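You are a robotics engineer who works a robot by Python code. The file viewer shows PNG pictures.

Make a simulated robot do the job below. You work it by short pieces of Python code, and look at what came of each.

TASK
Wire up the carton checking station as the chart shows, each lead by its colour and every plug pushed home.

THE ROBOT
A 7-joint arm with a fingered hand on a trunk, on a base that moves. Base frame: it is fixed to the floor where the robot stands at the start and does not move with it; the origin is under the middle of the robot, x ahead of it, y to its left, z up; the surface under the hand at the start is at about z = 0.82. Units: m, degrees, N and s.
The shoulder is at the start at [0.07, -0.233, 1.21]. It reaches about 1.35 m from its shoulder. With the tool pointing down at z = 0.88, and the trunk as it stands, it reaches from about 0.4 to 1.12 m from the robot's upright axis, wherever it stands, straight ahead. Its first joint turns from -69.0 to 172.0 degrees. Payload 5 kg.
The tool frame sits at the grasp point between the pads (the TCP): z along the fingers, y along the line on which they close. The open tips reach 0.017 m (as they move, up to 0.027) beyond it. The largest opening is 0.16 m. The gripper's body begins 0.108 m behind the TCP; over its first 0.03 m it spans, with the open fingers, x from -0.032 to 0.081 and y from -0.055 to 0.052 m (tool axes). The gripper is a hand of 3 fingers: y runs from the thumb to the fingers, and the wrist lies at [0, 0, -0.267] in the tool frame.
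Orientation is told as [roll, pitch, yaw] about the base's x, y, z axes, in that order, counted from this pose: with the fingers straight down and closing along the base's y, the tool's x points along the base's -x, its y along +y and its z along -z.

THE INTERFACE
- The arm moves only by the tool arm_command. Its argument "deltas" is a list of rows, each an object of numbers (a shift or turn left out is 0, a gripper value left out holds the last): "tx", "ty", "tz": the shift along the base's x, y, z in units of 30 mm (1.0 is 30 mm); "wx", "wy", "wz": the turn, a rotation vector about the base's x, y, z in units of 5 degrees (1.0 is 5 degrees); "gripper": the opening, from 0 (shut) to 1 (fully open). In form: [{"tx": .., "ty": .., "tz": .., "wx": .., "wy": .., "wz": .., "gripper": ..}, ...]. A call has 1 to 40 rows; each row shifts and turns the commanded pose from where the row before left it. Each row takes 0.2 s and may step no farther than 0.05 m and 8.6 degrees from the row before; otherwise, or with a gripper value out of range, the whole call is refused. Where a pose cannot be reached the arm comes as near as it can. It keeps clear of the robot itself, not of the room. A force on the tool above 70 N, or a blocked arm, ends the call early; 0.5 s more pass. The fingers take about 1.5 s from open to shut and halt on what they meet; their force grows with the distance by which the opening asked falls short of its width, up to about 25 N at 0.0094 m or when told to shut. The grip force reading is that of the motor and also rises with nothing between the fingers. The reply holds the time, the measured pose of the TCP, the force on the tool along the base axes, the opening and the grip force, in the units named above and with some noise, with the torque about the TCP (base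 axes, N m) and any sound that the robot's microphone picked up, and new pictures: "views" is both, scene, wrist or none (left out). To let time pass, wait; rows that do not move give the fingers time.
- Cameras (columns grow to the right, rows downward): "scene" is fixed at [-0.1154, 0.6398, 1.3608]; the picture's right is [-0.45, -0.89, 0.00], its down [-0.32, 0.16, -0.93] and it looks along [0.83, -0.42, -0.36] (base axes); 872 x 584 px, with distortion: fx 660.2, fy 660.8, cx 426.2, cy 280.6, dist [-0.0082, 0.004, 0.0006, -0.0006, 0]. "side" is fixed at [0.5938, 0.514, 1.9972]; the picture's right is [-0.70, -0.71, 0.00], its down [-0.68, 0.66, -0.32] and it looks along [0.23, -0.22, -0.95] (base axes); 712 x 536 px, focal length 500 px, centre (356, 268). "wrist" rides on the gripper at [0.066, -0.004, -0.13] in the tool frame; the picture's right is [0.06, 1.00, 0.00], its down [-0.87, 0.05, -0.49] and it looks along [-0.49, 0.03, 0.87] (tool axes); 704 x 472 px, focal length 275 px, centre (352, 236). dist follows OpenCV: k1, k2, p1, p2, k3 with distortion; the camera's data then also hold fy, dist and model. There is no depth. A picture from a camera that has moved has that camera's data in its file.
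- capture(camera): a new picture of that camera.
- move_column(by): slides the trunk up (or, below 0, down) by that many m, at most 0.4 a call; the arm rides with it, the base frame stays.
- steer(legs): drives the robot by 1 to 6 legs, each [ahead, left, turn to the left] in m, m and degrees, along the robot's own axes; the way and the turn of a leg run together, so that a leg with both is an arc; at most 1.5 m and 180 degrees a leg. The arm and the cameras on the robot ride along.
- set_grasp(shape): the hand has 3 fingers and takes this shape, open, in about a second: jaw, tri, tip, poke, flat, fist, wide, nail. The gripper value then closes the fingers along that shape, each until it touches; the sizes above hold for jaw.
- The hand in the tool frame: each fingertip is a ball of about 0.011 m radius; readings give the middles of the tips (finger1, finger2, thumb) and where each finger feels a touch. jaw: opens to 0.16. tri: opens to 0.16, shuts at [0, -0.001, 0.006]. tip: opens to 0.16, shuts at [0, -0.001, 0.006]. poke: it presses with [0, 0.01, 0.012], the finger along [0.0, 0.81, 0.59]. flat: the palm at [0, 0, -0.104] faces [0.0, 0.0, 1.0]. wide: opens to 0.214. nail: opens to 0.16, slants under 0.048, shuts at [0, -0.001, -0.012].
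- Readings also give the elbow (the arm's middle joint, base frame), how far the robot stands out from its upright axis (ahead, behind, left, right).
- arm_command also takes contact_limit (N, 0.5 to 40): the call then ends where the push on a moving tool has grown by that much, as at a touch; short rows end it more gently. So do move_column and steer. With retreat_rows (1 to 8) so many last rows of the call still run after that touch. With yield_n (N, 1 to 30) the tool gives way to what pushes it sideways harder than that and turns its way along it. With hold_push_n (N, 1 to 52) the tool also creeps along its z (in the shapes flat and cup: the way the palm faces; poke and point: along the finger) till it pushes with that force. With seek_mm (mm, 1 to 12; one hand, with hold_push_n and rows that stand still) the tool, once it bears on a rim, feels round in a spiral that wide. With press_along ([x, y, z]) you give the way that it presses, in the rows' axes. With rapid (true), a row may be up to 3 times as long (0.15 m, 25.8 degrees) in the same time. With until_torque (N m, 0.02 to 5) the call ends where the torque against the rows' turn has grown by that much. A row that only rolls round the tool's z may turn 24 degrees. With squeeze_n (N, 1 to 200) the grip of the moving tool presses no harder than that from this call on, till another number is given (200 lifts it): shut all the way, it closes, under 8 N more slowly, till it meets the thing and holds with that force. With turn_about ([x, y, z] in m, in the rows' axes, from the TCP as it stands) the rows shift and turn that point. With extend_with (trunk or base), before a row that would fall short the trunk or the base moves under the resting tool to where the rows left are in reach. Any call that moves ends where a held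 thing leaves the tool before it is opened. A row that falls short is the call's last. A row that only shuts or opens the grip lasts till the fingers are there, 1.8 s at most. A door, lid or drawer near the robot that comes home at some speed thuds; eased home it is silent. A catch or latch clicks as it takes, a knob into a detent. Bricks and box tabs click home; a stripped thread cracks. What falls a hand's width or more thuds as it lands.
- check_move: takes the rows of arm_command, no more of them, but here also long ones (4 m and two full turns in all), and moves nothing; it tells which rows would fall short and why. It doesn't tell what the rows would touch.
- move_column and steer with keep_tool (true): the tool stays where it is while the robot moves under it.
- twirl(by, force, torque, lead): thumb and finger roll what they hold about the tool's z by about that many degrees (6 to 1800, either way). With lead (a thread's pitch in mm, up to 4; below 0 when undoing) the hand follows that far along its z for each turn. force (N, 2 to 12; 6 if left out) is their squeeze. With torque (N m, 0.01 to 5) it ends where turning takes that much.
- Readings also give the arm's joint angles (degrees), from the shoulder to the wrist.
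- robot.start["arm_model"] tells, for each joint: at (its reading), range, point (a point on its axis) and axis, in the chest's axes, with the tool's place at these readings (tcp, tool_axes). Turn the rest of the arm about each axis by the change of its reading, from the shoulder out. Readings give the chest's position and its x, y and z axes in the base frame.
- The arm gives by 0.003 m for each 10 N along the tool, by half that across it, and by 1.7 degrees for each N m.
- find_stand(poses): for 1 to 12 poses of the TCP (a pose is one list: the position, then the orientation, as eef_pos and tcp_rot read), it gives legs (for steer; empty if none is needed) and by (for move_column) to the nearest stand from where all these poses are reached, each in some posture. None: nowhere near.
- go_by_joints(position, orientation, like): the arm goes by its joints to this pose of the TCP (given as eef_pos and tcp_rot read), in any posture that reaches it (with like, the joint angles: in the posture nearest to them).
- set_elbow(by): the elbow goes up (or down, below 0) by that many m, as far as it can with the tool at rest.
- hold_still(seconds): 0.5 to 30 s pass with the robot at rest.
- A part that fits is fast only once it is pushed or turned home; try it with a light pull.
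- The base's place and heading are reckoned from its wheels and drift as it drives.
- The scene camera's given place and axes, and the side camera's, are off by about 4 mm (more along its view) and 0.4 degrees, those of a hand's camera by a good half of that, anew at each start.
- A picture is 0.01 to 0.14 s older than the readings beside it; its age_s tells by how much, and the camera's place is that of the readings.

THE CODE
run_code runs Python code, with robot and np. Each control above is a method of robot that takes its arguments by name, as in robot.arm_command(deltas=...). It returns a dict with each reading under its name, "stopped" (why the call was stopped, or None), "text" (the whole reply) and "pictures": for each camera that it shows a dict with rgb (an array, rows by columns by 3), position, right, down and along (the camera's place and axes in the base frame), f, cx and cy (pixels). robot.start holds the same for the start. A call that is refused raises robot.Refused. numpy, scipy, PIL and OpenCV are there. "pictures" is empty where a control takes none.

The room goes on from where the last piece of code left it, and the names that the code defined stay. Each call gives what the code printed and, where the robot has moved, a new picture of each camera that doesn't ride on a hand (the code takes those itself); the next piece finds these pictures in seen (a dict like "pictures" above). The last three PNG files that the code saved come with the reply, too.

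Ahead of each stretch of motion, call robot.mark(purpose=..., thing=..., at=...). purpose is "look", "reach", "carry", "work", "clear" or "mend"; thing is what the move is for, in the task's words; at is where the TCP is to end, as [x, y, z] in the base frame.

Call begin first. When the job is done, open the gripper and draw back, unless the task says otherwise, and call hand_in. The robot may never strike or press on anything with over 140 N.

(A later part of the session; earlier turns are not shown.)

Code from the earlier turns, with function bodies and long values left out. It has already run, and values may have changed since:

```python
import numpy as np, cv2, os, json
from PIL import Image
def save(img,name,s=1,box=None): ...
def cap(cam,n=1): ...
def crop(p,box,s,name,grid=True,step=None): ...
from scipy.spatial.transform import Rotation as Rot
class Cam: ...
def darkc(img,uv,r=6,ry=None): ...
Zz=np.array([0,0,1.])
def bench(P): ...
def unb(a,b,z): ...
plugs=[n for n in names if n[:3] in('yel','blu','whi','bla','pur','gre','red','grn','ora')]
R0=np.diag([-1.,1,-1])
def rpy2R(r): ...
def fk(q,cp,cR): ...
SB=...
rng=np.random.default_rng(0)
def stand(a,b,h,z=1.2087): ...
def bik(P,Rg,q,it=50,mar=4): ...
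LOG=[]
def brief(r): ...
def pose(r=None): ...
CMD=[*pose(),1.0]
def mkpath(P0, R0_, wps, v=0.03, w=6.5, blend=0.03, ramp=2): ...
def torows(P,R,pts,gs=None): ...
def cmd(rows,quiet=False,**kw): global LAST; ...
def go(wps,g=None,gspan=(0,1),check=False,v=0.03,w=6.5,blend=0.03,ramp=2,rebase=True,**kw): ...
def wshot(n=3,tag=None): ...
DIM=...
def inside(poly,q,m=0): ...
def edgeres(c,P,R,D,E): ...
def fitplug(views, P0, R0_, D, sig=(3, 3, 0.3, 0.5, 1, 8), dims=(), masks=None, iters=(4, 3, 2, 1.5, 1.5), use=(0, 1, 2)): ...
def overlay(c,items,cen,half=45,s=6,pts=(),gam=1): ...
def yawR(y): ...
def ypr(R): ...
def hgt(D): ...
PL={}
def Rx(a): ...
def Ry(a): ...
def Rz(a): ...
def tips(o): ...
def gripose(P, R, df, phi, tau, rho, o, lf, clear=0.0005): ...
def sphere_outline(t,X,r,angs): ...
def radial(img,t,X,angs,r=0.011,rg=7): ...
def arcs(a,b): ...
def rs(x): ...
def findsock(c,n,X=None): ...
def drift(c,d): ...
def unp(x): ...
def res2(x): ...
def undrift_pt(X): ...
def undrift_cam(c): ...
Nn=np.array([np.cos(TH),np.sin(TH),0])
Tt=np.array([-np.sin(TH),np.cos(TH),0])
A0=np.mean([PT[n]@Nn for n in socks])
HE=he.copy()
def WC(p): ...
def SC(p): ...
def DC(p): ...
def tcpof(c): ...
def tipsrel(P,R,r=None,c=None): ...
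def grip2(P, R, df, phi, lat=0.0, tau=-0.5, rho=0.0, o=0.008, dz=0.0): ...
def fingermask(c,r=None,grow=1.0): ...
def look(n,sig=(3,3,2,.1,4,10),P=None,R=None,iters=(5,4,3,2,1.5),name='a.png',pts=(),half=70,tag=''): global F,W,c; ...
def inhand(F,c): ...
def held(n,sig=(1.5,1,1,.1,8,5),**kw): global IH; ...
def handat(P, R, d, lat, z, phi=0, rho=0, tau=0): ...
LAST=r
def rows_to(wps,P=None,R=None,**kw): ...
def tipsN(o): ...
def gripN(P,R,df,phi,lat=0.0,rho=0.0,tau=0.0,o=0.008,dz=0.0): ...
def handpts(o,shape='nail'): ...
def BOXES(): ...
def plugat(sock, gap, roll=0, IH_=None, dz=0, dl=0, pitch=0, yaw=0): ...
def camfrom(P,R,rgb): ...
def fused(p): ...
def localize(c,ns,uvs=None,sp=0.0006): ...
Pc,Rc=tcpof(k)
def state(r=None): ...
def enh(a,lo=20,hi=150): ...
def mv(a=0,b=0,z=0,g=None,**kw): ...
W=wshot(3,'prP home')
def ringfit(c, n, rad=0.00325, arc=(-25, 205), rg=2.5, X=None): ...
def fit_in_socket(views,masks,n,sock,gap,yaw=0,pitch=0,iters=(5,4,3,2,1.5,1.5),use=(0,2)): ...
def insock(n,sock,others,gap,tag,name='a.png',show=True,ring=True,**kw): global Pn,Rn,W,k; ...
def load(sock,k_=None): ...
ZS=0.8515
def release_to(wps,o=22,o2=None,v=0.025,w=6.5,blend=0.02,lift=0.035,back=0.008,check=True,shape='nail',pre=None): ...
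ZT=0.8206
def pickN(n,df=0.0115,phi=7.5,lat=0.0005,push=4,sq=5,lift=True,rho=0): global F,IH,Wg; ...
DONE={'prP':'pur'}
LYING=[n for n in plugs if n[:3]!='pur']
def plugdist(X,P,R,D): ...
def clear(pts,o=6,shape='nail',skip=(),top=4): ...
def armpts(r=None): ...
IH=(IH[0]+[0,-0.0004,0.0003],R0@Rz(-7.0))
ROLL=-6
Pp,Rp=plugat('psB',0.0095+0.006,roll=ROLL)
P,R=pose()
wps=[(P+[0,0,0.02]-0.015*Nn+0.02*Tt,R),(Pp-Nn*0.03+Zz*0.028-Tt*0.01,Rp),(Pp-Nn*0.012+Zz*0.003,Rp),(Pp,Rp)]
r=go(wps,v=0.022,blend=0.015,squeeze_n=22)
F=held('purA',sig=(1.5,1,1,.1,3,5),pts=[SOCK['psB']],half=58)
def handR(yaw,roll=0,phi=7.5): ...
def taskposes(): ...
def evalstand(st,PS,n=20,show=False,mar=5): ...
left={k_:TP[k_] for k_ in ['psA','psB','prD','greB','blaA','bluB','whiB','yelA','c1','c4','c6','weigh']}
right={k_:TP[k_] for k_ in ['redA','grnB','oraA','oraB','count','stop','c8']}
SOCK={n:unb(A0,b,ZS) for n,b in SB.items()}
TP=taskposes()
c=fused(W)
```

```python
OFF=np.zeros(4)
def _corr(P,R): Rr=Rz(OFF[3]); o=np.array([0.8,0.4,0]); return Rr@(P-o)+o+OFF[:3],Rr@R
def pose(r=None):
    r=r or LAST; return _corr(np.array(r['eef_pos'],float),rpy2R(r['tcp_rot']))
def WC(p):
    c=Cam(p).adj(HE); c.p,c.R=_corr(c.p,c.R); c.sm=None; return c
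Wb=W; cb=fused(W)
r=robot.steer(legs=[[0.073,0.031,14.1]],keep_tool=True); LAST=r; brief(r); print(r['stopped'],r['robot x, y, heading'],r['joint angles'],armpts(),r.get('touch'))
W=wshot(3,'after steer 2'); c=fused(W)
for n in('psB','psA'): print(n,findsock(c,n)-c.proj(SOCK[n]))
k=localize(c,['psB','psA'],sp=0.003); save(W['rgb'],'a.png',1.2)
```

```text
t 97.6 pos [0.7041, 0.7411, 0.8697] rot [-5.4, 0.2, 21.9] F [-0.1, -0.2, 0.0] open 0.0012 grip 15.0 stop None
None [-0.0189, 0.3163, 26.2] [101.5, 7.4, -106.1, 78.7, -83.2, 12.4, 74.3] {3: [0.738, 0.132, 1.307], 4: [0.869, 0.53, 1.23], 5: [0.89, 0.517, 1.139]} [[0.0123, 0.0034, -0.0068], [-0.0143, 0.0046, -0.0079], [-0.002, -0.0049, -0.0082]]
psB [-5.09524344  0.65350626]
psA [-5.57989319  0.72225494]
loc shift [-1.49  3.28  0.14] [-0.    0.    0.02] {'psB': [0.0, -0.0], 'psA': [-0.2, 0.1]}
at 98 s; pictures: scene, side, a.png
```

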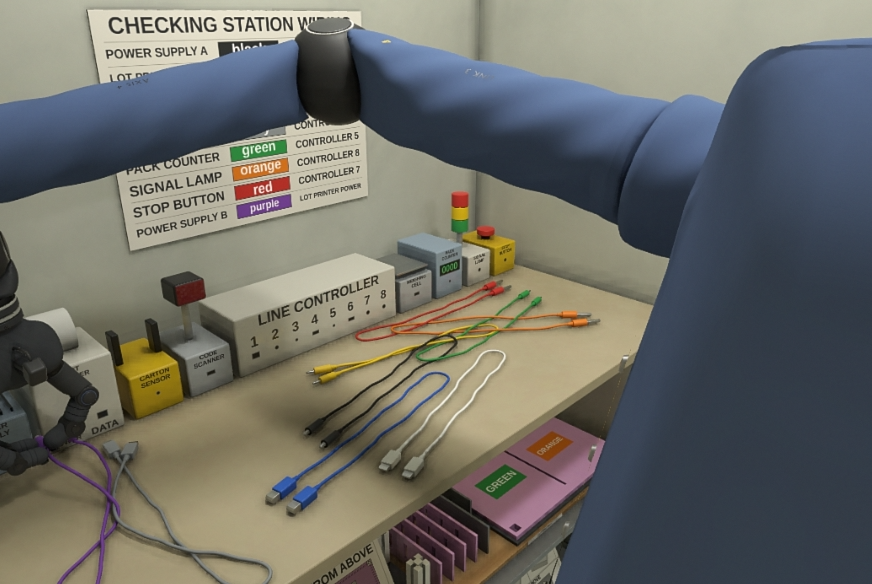

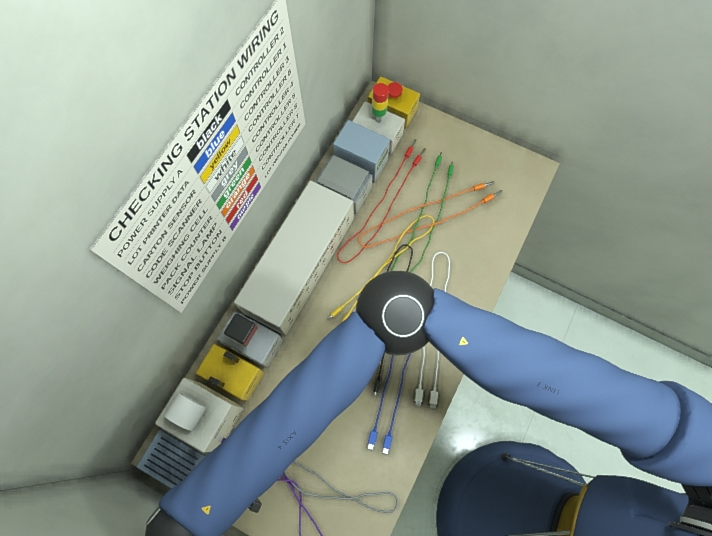

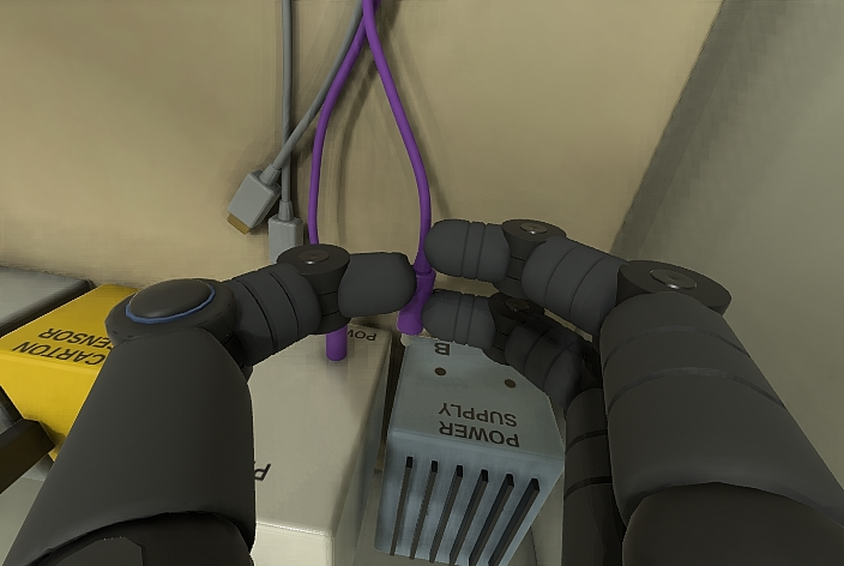

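```python
OFF[:3]=tcpof(k)[0]-tcpof(c)[0]; OFF[2]=0; print(OFF)
def reach_ok(rows):
    t=robot.check_move(deltas=rows)['text']
    if 'every row is in reach' not in t: print('NOT IN REACH:',t); return False
    return True
def gochk(wps,v=0.022,w=6.5,blend=0.015,ramp=2,o=4,start=None,pre=[],g=None,**kw):
    P,R=start or pose(); CMD[0],CMD[1]=P,R; pts=mkpath(P,R,wps,v,w,blend,ramp); print(len(pts),'rows',clear(pts,o=o,skip=['table']))
    gs=None if g is None else [(g[0]+(g[1]-g[0])*min(1,(i+1)/max(1,len(pts)-3)))/160 for i in range(len(pts))]
    rows=pre+torows(P,R,pts,gs)
    if not reach_ok(rows): raise RuntimeError('reach')
    return cmd(rows,**kw)
IH=(np.array([-.0246,-.0032,-.0076]),R0@Rz(-7.4)); ROLL=-4
Pp,Rp=plugat('psB',0.0095+0.005,roll=ROLL)
r=gochk([(Pp-Nn*0.010+Zz*0.004,Rp),(Pp,Rp)],v=0.012,blend=0.008); state(); print(armpts())
def aim(n,sock,others,sig=(1,1,.3,.1,1,4),use=(0,2),ref=True):
    global W,k,IH,F,Pc,Rc
    W=wshot(3,'aim '+sock); k=localize(fused(W),[sock]+others); Pc,Rc=tcpof(k); D=DIM[n[:3]]
    F=fitplug([k],Pc+Rc@IH[0],Rc@IH[1],D,sig=sig,masks=[fingermask(k)],use=use,iters=(3,2,1.5,1.5)); IH=inhand(F,k)
    print('in hand',(IH[0]*1000).round(1),Rot.from_matrix(R0@IH[1]).as_euler('ZYX',degrees=True).round(1),F['sd'],'tips',tipsrel(F['P'],F['R'],c=k).tolist())
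    print('tip rel socket',(bench(F['P']+F['R'][:,0]*D['pl']-SOCK[sock])*1000).round(1),'ypr',ypr(F['R']).round(1))
    uv=k.proj(F['P']-F['R'][:,0]*.008); x0,y0=int(uv[0])-32,int(uv[1])-58
    ov=overlay(k,[(F['P'],F['R'],D)],F['P']-F['R'][:,0]*.008,58,6,pts=[SOCK[sock]],gam=.8)[:,26*6:-26*6]
    Image.fromarray(np.hstack([enh(crop(Wg,(x0,y0,x0+64,y0+116),6,None)),enh(crop(W,(x0,y0,x0+64,y0+116),6,None)),ov])).save('a.png')
aim('purA','psB',['psA'])
```

```text
[-0.00242623  0.00266483  0.          0.        ]
7 rows {'@prP': (5.8, 'th.1.00'), 'ps': (15.6, 'f2.0.00'), 'pr': (15.6, 'th.2.00'), 'wallL': (21.3, 'f2.2.00')}
t 100.3 pos [0.7294, 0.7731, 0.8436] rot [-4.1, 0.3, 25.1] F [0.2, -0.2, -0.5] open 0.0012 grip 15.6 stop None
   err mm [-0.3  4.1 -0.3] deg [-0.  -0.3 -0.1] q [105.1, 2.6, -118.2, 73.2, -71.9, 20.9, 70.8] elb [0.73 0.18 1.34]
   F bench [ 0.1 -0.3 -0.5] mean None touch [[0.0124, 0.0025, -0.0064], [-0.0137, 0.004, -0.0079], [-0.0035, -0.0045, -0.0086]] | []
{3: [0.726, 0.176, 1.335], 4: [0.891, 0.545, 1.2], 5: [0.924, 0.532, 1.113]}
loc shift [ 0.94 -1.19  0.57] [ 0.01 -0.02 -0.04] {'psB': [0.0, -0.0], 'psA': [0.0, 0.1]}
in hand [-24.9  -2.8  -7.7] [-6.5  0.1 -0. ] [0.28 0.26 0.29 0.1  0.99 0.64] tips [[-41.0, 8.4, 4.3], [-11.2, 12.7, 3.0], [-23.4, -12.8, 5.1]]
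tip rel socket [-5.1  2.9  0.5] ypr [ 0.9 -0.1 -4.1]
at 101 s; pictures: scene, side, a.png
```

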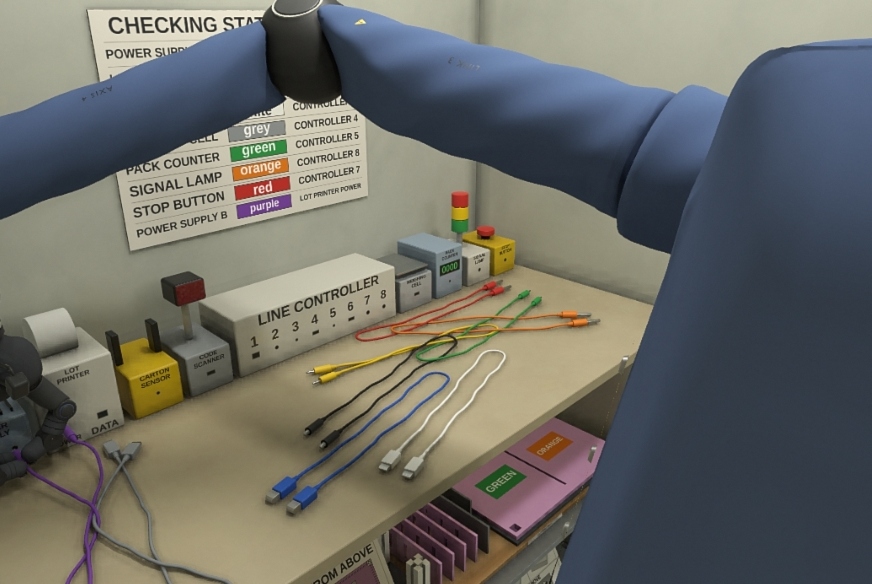

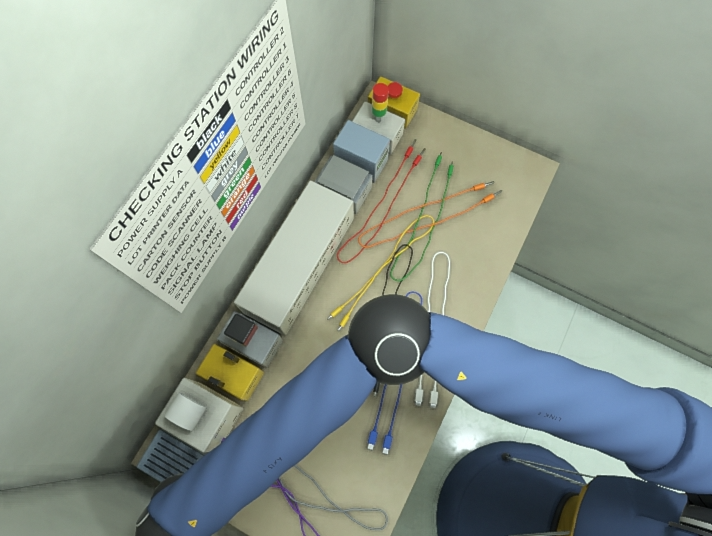

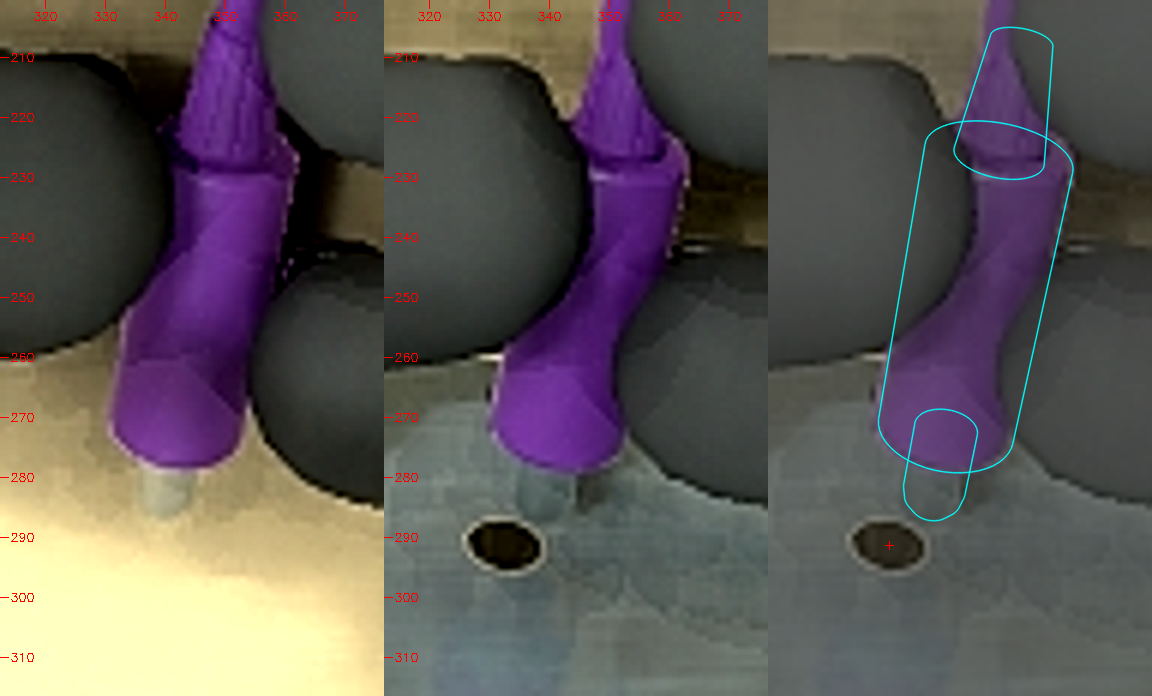

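```python
IH=(IH[0]+[0,0,-0.0003],IH[1]@Ry(-1.7))
def nudge(n,sock,tipgap,roll=0,dz=0,dl=0,nrows=2,yaw=0,pitch=0):
    P1,R1=plugat(sock,DIM[n[:3]]['pl']+tipgap,roll=roll,dz=dz,dl=dl,yaw=yaw,pitch=pitch); CMD[0],CMD[1]=Pc,Rc
    w_=Rot.from_matrix(R1@Rc.T).as_rotvec()
    pts=[(Pc+(P1-Pc)*f,Rot.from_rotvec(w_*f).as_matrix()@Rc) for f in np.arange(1,nrows+1)/nrows]
    return torows(Pc,Rc,pts)
r=cmd(nudge('purA','psB',0.0025,ROLL)); state()
aim('purA','psB',['psA'],sig=(.7,1,.2,.1,.3,3))
```

```text
t 106.2 pos [0.7323, 0.7704, 0.844] rot [-3.9, 2.2, 24.0] F [-0.2, -0.4, -0.5] open 0.0011 grip 15.7 stop None
   err mm [-0.5  0.6 -0.2] deg [-0.2  0.2 -0.1] q [104.7, 2.1, -118.4, 70.9, -72.9, 23.2, 69.7] elb [0.73 0.18 1.33]
   F bench [-0.3 -0.3 -0.5] mean None touch [[0.0124, 0.0033, -0.0071], [-0.014, 0.0043, -0.0075], [-0.0033, -0.0048, -0.0082]] | []
loc shift [ 0.59 -0.8  -0.11] [ 0.05  0.02 -0.12] {'psB': [-0.0, 0.0], 'psA': [3.4, -7.6]}
in hand [-24.6  -2.8  -8. ] [-6.6 -1.5  0. ] [0.23 0.26 0.2  0.1  0.3  0.61] tips [[-40.6, 8.3, 5.2], [-10.9, 12.7, 3.0], [-23.0, -12.9, 5.4]]
tip rel socket [-2.7 -0.4 -0.2] ypr [-0.3  0.2 -4.1]
at 107 s; pictures: scene, side, a.png
```

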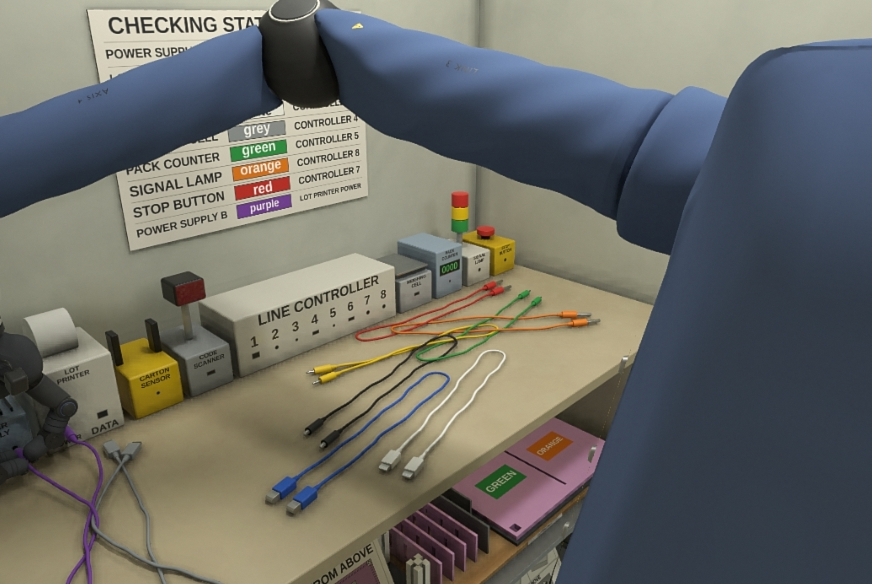

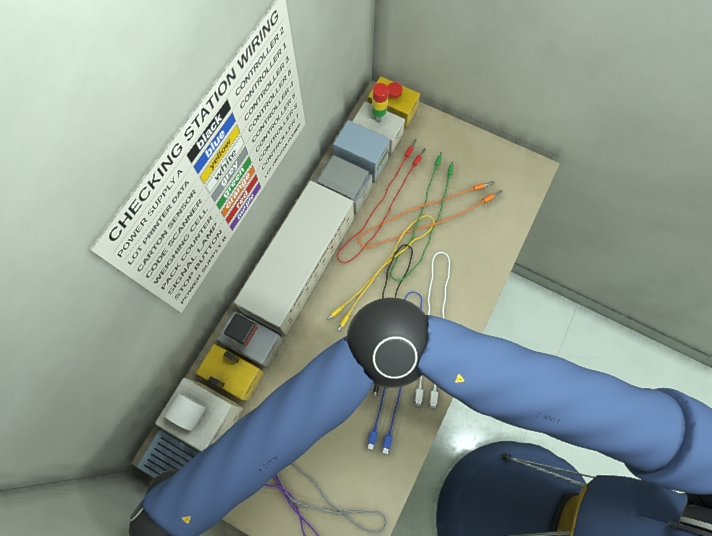

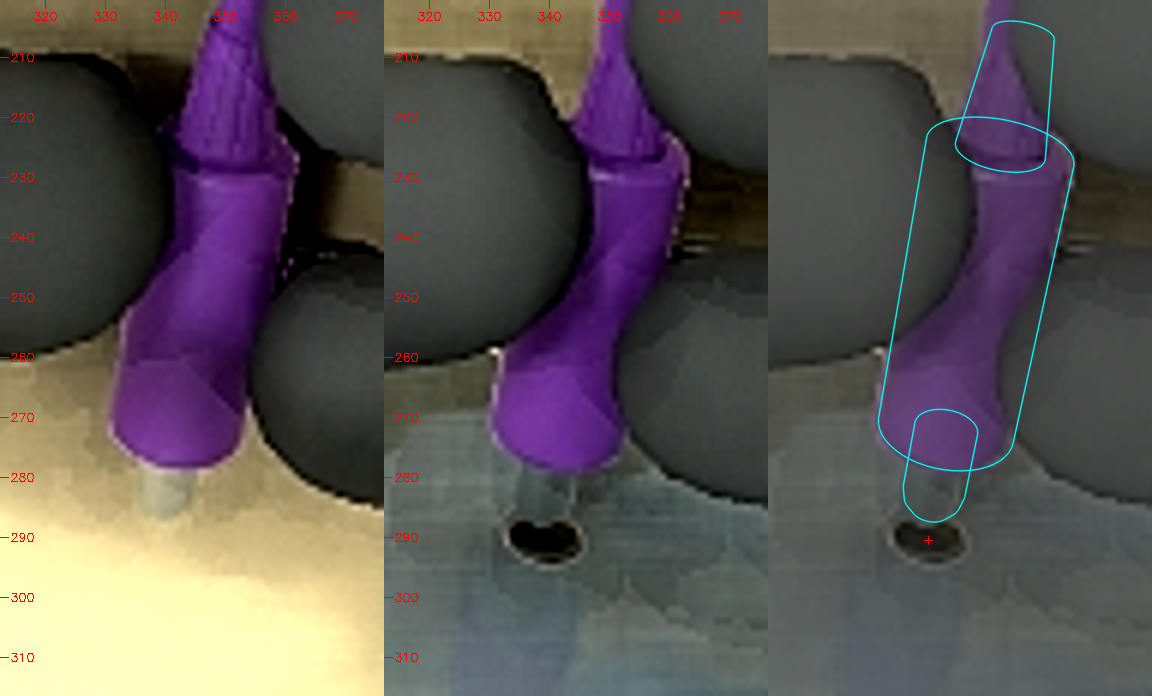

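```python
import inspect, types, time
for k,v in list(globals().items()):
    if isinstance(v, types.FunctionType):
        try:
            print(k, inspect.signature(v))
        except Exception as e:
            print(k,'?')
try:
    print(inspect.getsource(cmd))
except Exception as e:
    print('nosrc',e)
```

```text
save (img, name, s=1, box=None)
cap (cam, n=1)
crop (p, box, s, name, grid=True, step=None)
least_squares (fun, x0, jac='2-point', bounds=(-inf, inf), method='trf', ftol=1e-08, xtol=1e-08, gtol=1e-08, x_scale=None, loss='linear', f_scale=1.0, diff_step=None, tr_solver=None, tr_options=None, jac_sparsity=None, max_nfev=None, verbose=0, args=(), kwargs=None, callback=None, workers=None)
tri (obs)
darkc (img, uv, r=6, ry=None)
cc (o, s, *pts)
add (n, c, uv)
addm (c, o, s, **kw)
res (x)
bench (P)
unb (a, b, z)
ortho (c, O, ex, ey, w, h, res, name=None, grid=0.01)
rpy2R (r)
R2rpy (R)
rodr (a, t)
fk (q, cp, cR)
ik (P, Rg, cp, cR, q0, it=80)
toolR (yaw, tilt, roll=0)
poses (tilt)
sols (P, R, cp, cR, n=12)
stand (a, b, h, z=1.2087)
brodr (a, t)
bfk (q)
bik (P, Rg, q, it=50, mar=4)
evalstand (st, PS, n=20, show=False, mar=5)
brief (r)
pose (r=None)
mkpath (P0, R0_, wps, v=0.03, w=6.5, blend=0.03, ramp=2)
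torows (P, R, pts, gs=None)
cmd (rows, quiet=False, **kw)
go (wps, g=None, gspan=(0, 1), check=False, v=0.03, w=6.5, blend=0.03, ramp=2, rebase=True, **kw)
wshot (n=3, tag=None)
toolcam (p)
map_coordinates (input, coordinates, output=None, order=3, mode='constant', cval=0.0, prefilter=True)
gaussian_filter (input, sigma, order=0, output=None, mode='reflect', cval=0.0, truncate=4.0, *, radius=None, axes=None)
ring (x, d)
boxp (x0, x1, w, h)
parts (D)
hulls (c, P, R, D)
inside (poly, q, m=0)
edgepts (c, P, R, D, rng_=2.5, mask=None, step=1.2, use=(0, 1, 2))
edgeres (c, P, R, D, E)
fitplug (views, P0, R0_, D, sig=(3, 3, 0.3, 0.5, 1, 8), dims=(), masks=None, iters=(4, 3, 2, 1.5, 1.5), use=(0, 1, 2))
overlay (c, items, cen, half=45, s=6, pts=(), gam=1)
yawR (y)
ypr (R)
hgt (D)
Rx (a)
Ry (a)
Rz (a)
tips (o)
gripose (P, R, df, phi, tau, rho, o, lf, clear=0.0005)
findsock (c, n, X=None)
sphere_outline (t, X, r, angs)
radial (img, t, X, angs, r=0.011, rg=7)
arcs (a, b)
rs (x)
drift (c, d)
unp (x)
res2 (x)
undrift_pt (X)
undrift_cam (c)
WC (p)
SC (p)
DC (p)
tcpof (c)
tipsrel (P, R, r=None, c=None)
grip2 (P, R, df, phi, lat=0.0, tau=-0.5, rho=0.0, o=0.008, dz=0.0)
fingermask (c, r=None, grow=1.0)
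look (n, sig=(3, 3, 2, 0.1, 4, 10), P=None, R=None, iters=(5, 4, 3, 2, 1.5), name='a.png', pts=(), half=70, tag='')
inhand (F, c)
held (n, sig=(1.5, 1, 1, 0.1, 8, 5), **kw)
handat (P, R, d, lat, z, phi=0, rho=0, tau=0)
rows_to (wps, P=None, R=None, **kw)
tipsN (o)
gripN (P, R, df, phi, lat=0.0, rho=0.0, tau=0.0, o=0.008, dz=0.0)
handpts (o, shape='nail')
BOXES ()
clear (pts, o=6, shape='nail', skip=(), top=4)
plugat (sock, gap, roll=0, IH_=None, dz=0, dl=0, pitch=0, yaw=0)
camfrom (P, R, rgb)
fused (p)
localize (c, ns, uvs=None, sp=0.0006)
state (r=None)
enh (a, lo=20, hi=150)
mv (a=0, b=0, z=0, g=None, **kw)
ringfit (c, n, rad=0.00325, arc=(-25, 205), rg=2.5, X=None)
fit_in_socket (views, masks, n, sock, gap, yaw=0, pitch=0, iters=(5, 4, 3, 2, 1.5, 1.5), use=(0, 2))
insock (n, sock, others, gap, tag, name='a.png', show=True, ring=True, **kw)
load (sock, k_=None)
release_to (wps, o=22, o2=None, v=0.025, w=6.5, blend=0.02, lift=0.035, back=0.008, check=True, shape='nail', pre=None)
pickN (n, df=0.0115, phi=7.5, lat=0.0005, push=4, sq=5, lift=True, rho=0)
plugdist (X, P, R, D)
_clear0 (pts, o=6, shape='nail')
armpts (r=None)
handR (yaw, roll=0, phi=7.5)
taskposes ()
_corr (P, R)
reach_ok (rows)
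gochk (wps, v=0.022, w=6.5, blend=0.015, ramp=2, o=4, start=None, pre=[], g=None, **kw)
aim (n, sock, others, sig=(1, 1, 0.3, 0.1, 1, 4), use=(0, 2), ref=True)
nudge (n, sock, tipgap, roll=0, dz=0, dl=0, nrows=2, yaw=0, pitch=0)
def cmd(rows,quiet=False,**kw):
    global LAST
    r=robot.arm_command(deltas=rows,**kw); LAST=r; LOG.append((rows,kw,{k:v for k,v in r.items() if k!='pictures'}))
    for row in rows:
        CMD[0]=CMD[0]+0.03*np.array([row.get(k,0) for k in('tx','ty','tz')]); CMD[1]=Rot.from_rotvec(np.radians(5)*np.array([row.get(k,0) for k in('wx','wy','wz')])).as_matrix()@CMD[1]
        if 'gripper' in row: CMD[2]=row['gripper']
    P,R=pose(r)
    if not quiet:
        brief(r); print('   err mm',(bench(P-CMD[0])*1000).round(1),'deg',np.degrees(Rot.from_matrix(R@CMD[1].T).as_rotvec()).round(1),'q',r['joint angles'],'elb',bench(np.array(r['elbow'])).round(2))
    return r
at 107 s; pictures: none, as the robot has not moved
```

```python
print(LAST['text'])
p=cap('wrist',2); save(p['rgb'],'w.png',1.5)
s_=cap('side',2); save(s_['rgb'],'s.png',1.6)
s2=cap('scene',2); save(s2['rgb'],'sc.png',1.3)
for rows,kw,r in LOG[-14:]:
    print(len(rows),kw,bench(np.array(r['wrist_force'],float)).round(1),r.get('stopped'),bench(pose(r)[0]).round(4))
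```

```text
t: 106.2
eef_pos: [0.7323, 0.7704, 0.844]
tcp_rot: [-3.9, 2.2, 24.0]
wrist_force: [-0.2, -0.4, -0.5]
ft_torque: [0.02, 0.01, -0.01]
opening: 0.0011
finger_force: 15.7
shape: nail
fingertips: [[0.0149, 0.0102, -0.0121], [-0.0152, 0.0111, -0.0107], [-0.0002, -0.0129, -0.0128]]
touch: [[0.0124, 0.0033, -0.0071], [-0.014, 0.0043, -0.0075], [-0.0033, -0.0048, -0.0082]]
joint angles: [104.7, 2.1, -118.4, 70.9, -72.9, 23.2, 69.7]
elbow: [0.6358, 0.3944, 1.3331]
joints allow a turn about the tool's z of: [100.0, -260.0]
trunk travel left (down, up): [-0.597, 0.343]
robot x, y, heading: [-0.019, 0.3162, 26.2]
stands out: [0.943, 0.28, 0.28, 0.32]
chest position: [-0.0114, 0.3206, 1.2057]
chest axes: [[0.8971, 0.4418, -0.0056], [-0.4418, 0.8971, 0.0013], [0.0056, 0.0013, 1.0]]
11 {'contact_limit': 20} [-5.1 -0.5  0.1] stopped in row 10: the force on the tool changed by as much as was asked; the commanded pose now lies on the row's line, as far along as the tool got [0.9261 0.4581 0.8376]
6 {'hold_push_n': 15, 'press_along': [np.float64(0.9520846922586289), np.float64(0.305834495710984), np.float64(0.0)]} [-14.8  -0.2  -0.1] None [0.9268 0.4554 0.8375]
6 {'hold_push_n': 27, 'press_along': [np.float64(0.9520846922586289), np.float64(0.305834495710984), np.float64(0.0)], 'squeeze_n': 14} [-26.4  -0.2   1.1] None [0.9286 0.4576 0.8362]
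8 {'hold_push_n': 12, 'press_along': [np.float64(0.9520846922586289), np.float64(0.305834495710984), np.float64(0.0)], 'squeeze_n': 10} [-9.2  0.8 -1.2] None [0.9273 0.4545 0.8409]
6 {'hold_push_n': 16, 'press_along': [np.float64(0.9520846922586289), np.float64(0.305834495710984), np.float64(0.0)]} [-17.4   0.2   0.5] None [0.9324 0.4554 0.8403]
5 {'squeeze_n': 5} [-0.2  1.3 -0.9] None [0.9299 0.4539 0.8404]
14 {} [0.  0.  0.7] None [0.8792 0.3032 0.8373]
4 {} [0.5 0.6 1.7] None [0.8807 0.3018 0.8191]
2 {'hold_push_n': 4} [0.1 0.6 3.5] None [0.8803 0.3024 0.8189]
3 {'hold_push_n': 4, 'squeeze_n': 5} [0.9 2.1 6.9] None [0.8817 0.3031 0.8187]
4 {} [ 0.1 -0.1  0. ] None [0.8807 0.3012 0.8506]
14 {'squeeze_n': 22} [ 0.4 -0.1 -0.5] None [0.8958 0.4938 0.8694]
7 {} [ 0.1 -0.3 -0.5] None [0.9294 0.5163 0.8436]
2 {} [-0.3 -0.3 -0.5] None [0.9313 0.5128 0.844 ]
at 114 s; pictures: w.png, s.png, sc.png
```

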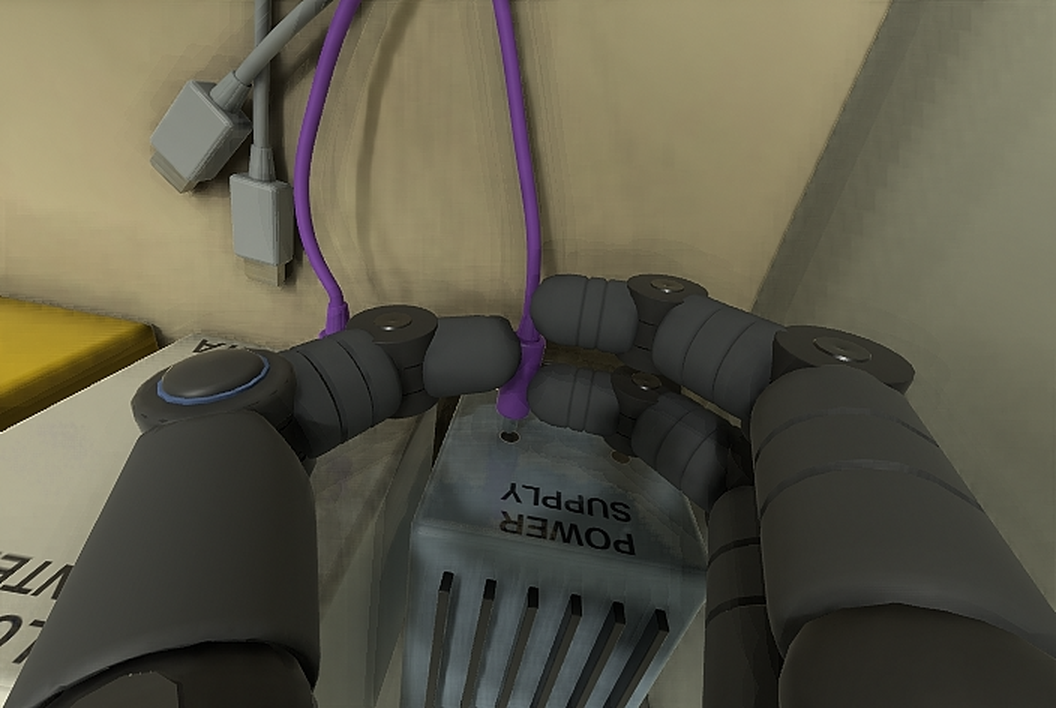

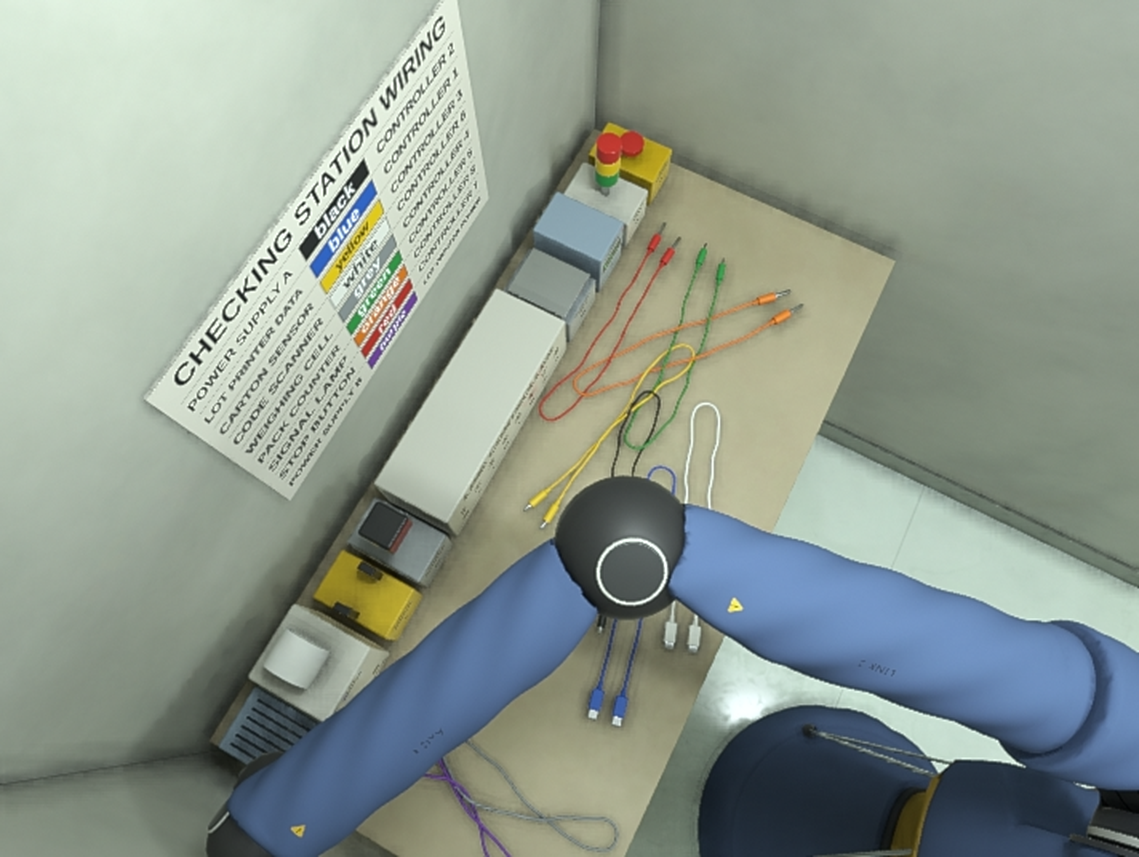

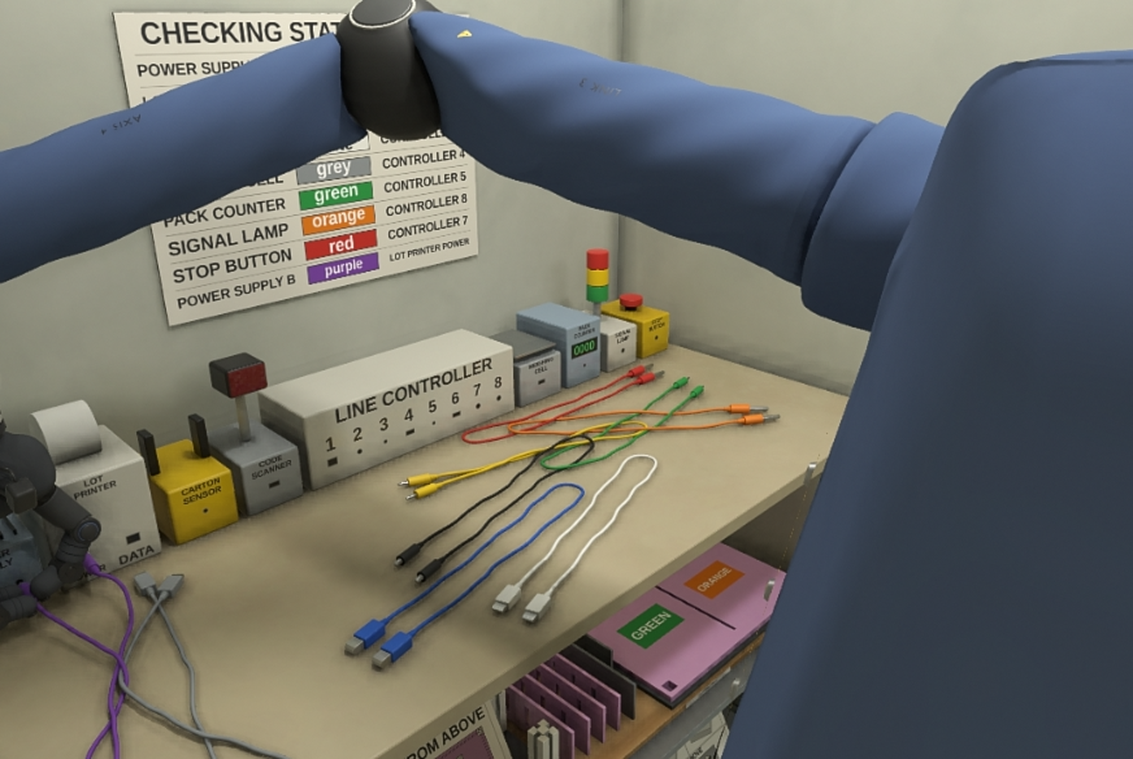

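```python
robot.mark(purpose='work',thing='purple plug into POWER SUPPLY B',at=(pose()[0]+Nn*0.012).tolist())
CMD[0],CMD[1]=pose(); Ps=pose()[0]
r=cmd([mv(2.0,0.2,0),mv(2,0,0),mv(1.5),mv(1.5)],contact_limit=5); state()
print('moved',(bench(pose()[0]-Ps)*1000).round(1))
insock('purA','psB',['psA'],0.0055,'psB in1',ring=False); load('psB',k)
```

```text
t 115.3 pos [0.7362, 0.7714, 0.844] rot [-3.9, 2.1, 24.1] F [-0.3, 0.0, 0.7] open 0.0007 grip 22.0 stop stopped in row 4: the force on the tool changed by as much as was asked; the commanded pose now lies on the row's line, as far along as the tool got
   err mm [-3.  -0.4  0. ] deg [ 0.  -0.1  0.1] q [104.6, 2.0, -118.5, 70.2, -73.0, 23.4, 69.1] elb [0.73 0.18 1.33]
   F bench [-0.3  0.1  0.7] mean None touch [[0.0117, 0.0028, -0.004], [-0.0157, 0.004, -0.0092], [-0.0029, -0.0049, -0.0075]] | []
moved [ 4.  -0.2  0. ]
loc shift [ 2.2  -0.42  1.04] [ 0.04 -0.01 -0.05] {'psA': [0.0, -0.0]}
gap 5.4(1.2) mm yaw -0.1(0.6) pitch(nose down+) 2.8(6.9) off 0.02 0.01 [33]
   tips [[-40.9, 8.3, 2.0], [-11.3, 13.0, 2.2], [-23.5, -12.3, 5.9]]
   load F [-0.3  0.1  0.7] M about socket [ 0.019  0.017 -0.023]
at 115 s; pictures: scene, side, a.png
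```

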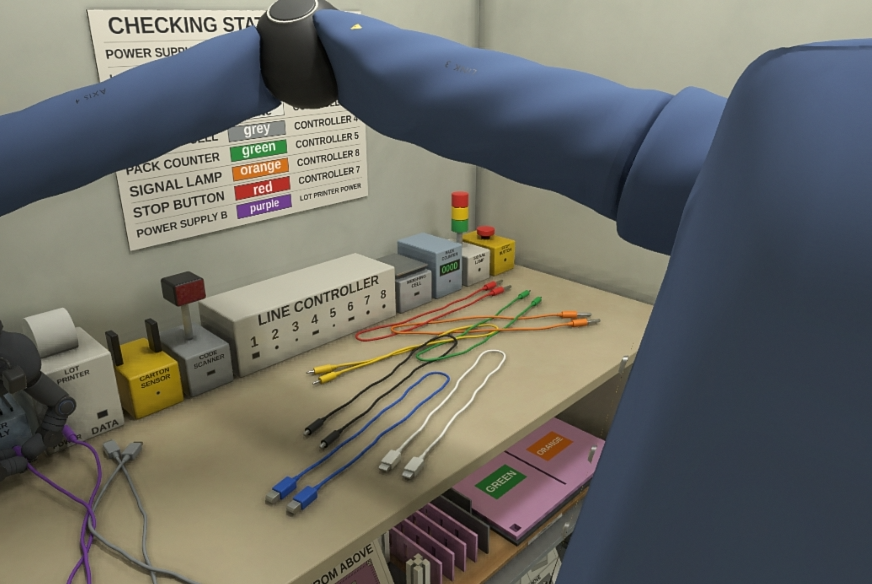

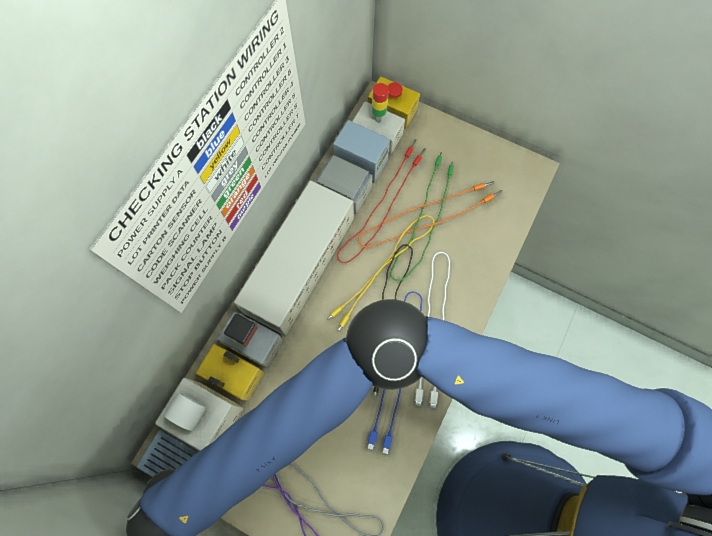

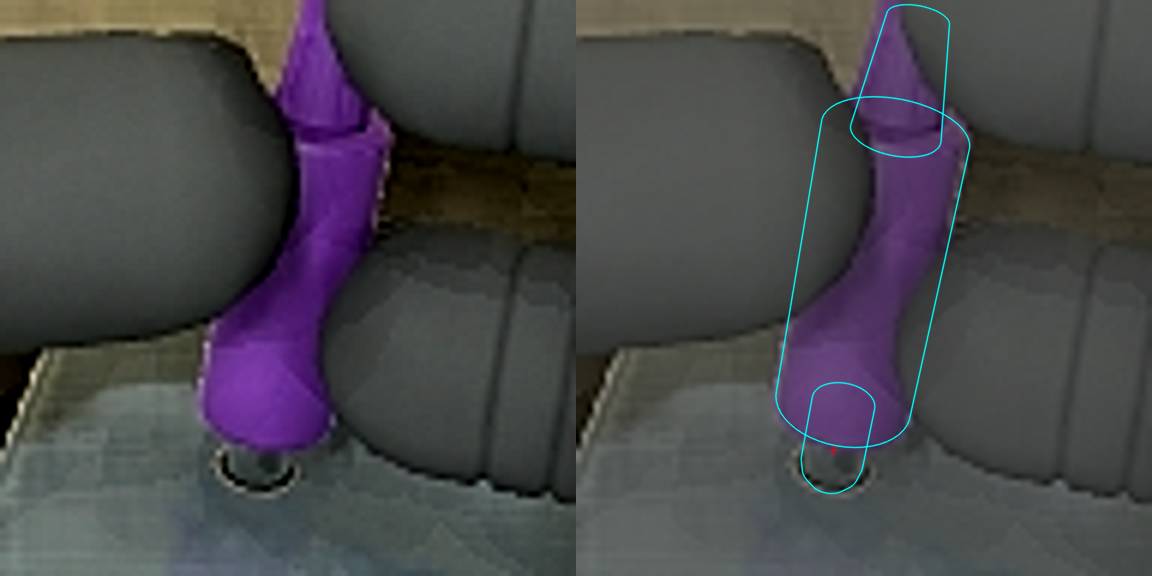

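```python
insock('purA','psB',[],0.007,'psB in1b',ring=True); load('psB',k)
print(LAST['text'])
```

```text
loc shift [ 0.77 -0.62  0.48] [ 0.01 -0.01 -0.02] {'psB': [0.0, -0.0]}
gap 7.8(1.4) mm yaw 0.5(0.5) pitch(nose down+) 5.0(6.5) off 0.02 0.02 [34]
   tips [[-39.8, 8.7, -0.4], [-10.2, 13.0, 0.9], [-22.8, -12.2, 4.1]]
   load F [-0.3  0.1  0.7] M about socket [ 0.019  0.018 -0.023]
t: 115.3
eef_pos: [0.7362, 0.7714, 0.844]
tcp_rot: [-3.9, 2.1, 24.1]
wrist_force: [-0.3, 0.0, 0.7]
ft_torque: [0.02, 0.0, -0.02]
opening: 0.0007
finger_force: 22.0
shape: nail
fingertips: [[0.0148, 0.0098, -0.0108], [-0.0152, 0.0111, -0.0107], [-0.0002, -0.0129, -0.0128]]
touch: [[0.0117, 0.0028, -0.004], [-0.0157, 0.004, -0.0092], [-0.0029, -0.0049, -0.0075]]
joint angles: [104.6, 2.0, -118.5, 70.2, -73.0, 23.4, 69.1]
elbow: [0.6347, 0.3956, 1.331]
joints allow a turn about the tool's z of: [100.0, -260.0]
trunk travel left (down, up): [-0.597, 0.343]
robot x, y, heading: [-0.019, 0.3162, 26.2]
stands out: [0.947, 0.28, 0.28, 0.32]
chest position: [-0.0115, 0.3204, 1.2057]
chest axes: [[0.8971, 0.4418, -0.0055], [-0.4418, 0.8971, 0.0014], [0.0056, 0.0012, 1.0]]
stopped in row 4: the force on the tool changed by as much as was asked; the commanded pose now lies on the row's line, as far along as the tool got
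at 115 s; pictures: a.png
```

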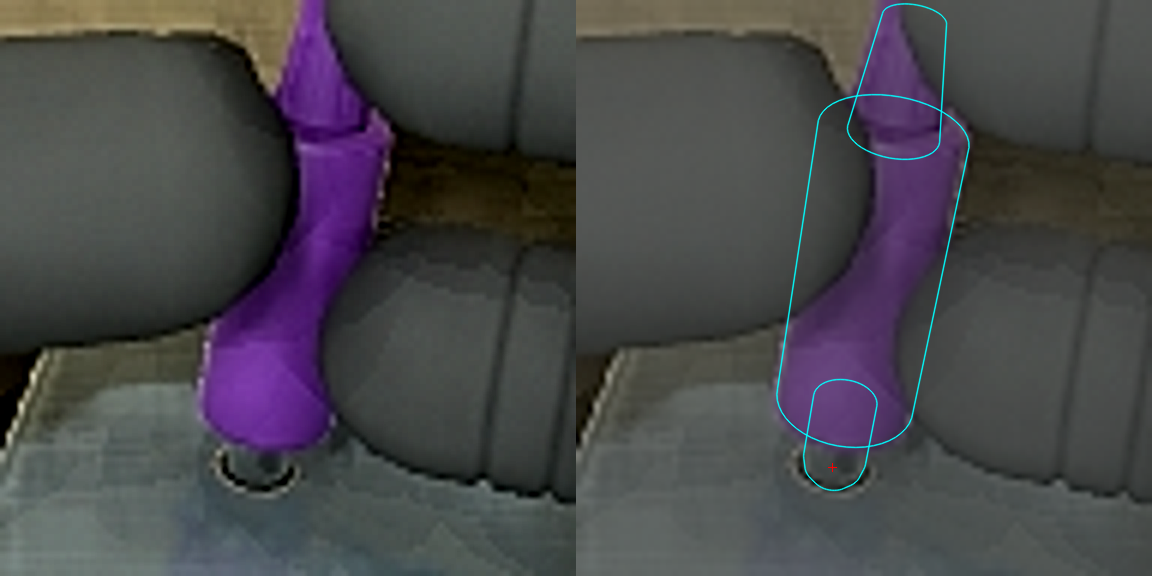

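```python
Ps=pose()[0]; CMD[0],CMD[1]=pose()
r=cmd([{}]*6,hold_push_n=16,press_along=[float(x) for x in Nn],seek_mm=1.5); state(); print(r['text'].split('\n')[-3:])
print('moved',(bench(pose()[0]-Ps)*1000).round(1), r['fingertips'])
insock('purA','psB',['psA'],0.002,'psB in2',ring=False); load('psB',k)
```

```text
t 132.1 pos [0.7383, 0.772, 0.8452] rot [-3.9, 2.3, 24.4] F [-10.8, -3.2, 0.8] open 0.0001 grip 22.4 stop None
   err mm [ 2.2 -0.1  1.2] deg [-0.1  0.2  0.3] q [103.9, 2.2, -117.3, 69.3, -74.3, 22.6, 67.8] elb [0.73 0.18 1.32]
   F bench [-11.3   0.3   0.8] mean [-5.23, -1.74, 1.31] touch [[0.012, 0.0027, -0.005], [-0.0132, 0.0032, -0.008], [-0.0025, -0.0057, -0.0055]] | []
['stands out: [0.95, 0.28, 0.28, 0.32]', 'chest position: [-0.0106, 0.3194, 1.2069]', 'chest axes: [[0.8971, 0.4419, -0.0048], [-0.4419, 0.8971, 0.0012], [0.0049, 0.0011, 1.0]]']
moved [ 2.2 -0.1  1.2] [[0.0148, 0.0098, -0.0108], [-0.0152, 0.0111, -0.0107], [-0.0002, -0.0129, -0.0128]]
loc shift [0.46 0.25 0.44] [ 0.02 -0.01 -0.01] {'psA': [-0.0, -0.0]}
gap 4.0(0.8) mm yaw -0.3(0.5) pitch(nose down+) 2.1(5.1) off 0.07 0.02 [37]
   tips [[-42.6, 8.2, 3.4], [-13.0, 13.1, 3.2], [-25.0, -12.3, 7.0]]
   load F [-5.5 -0.1  1.3] M about socket [-0.033  0.014  0.039]
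at 132 s; pictures: scene, side, a.png
```

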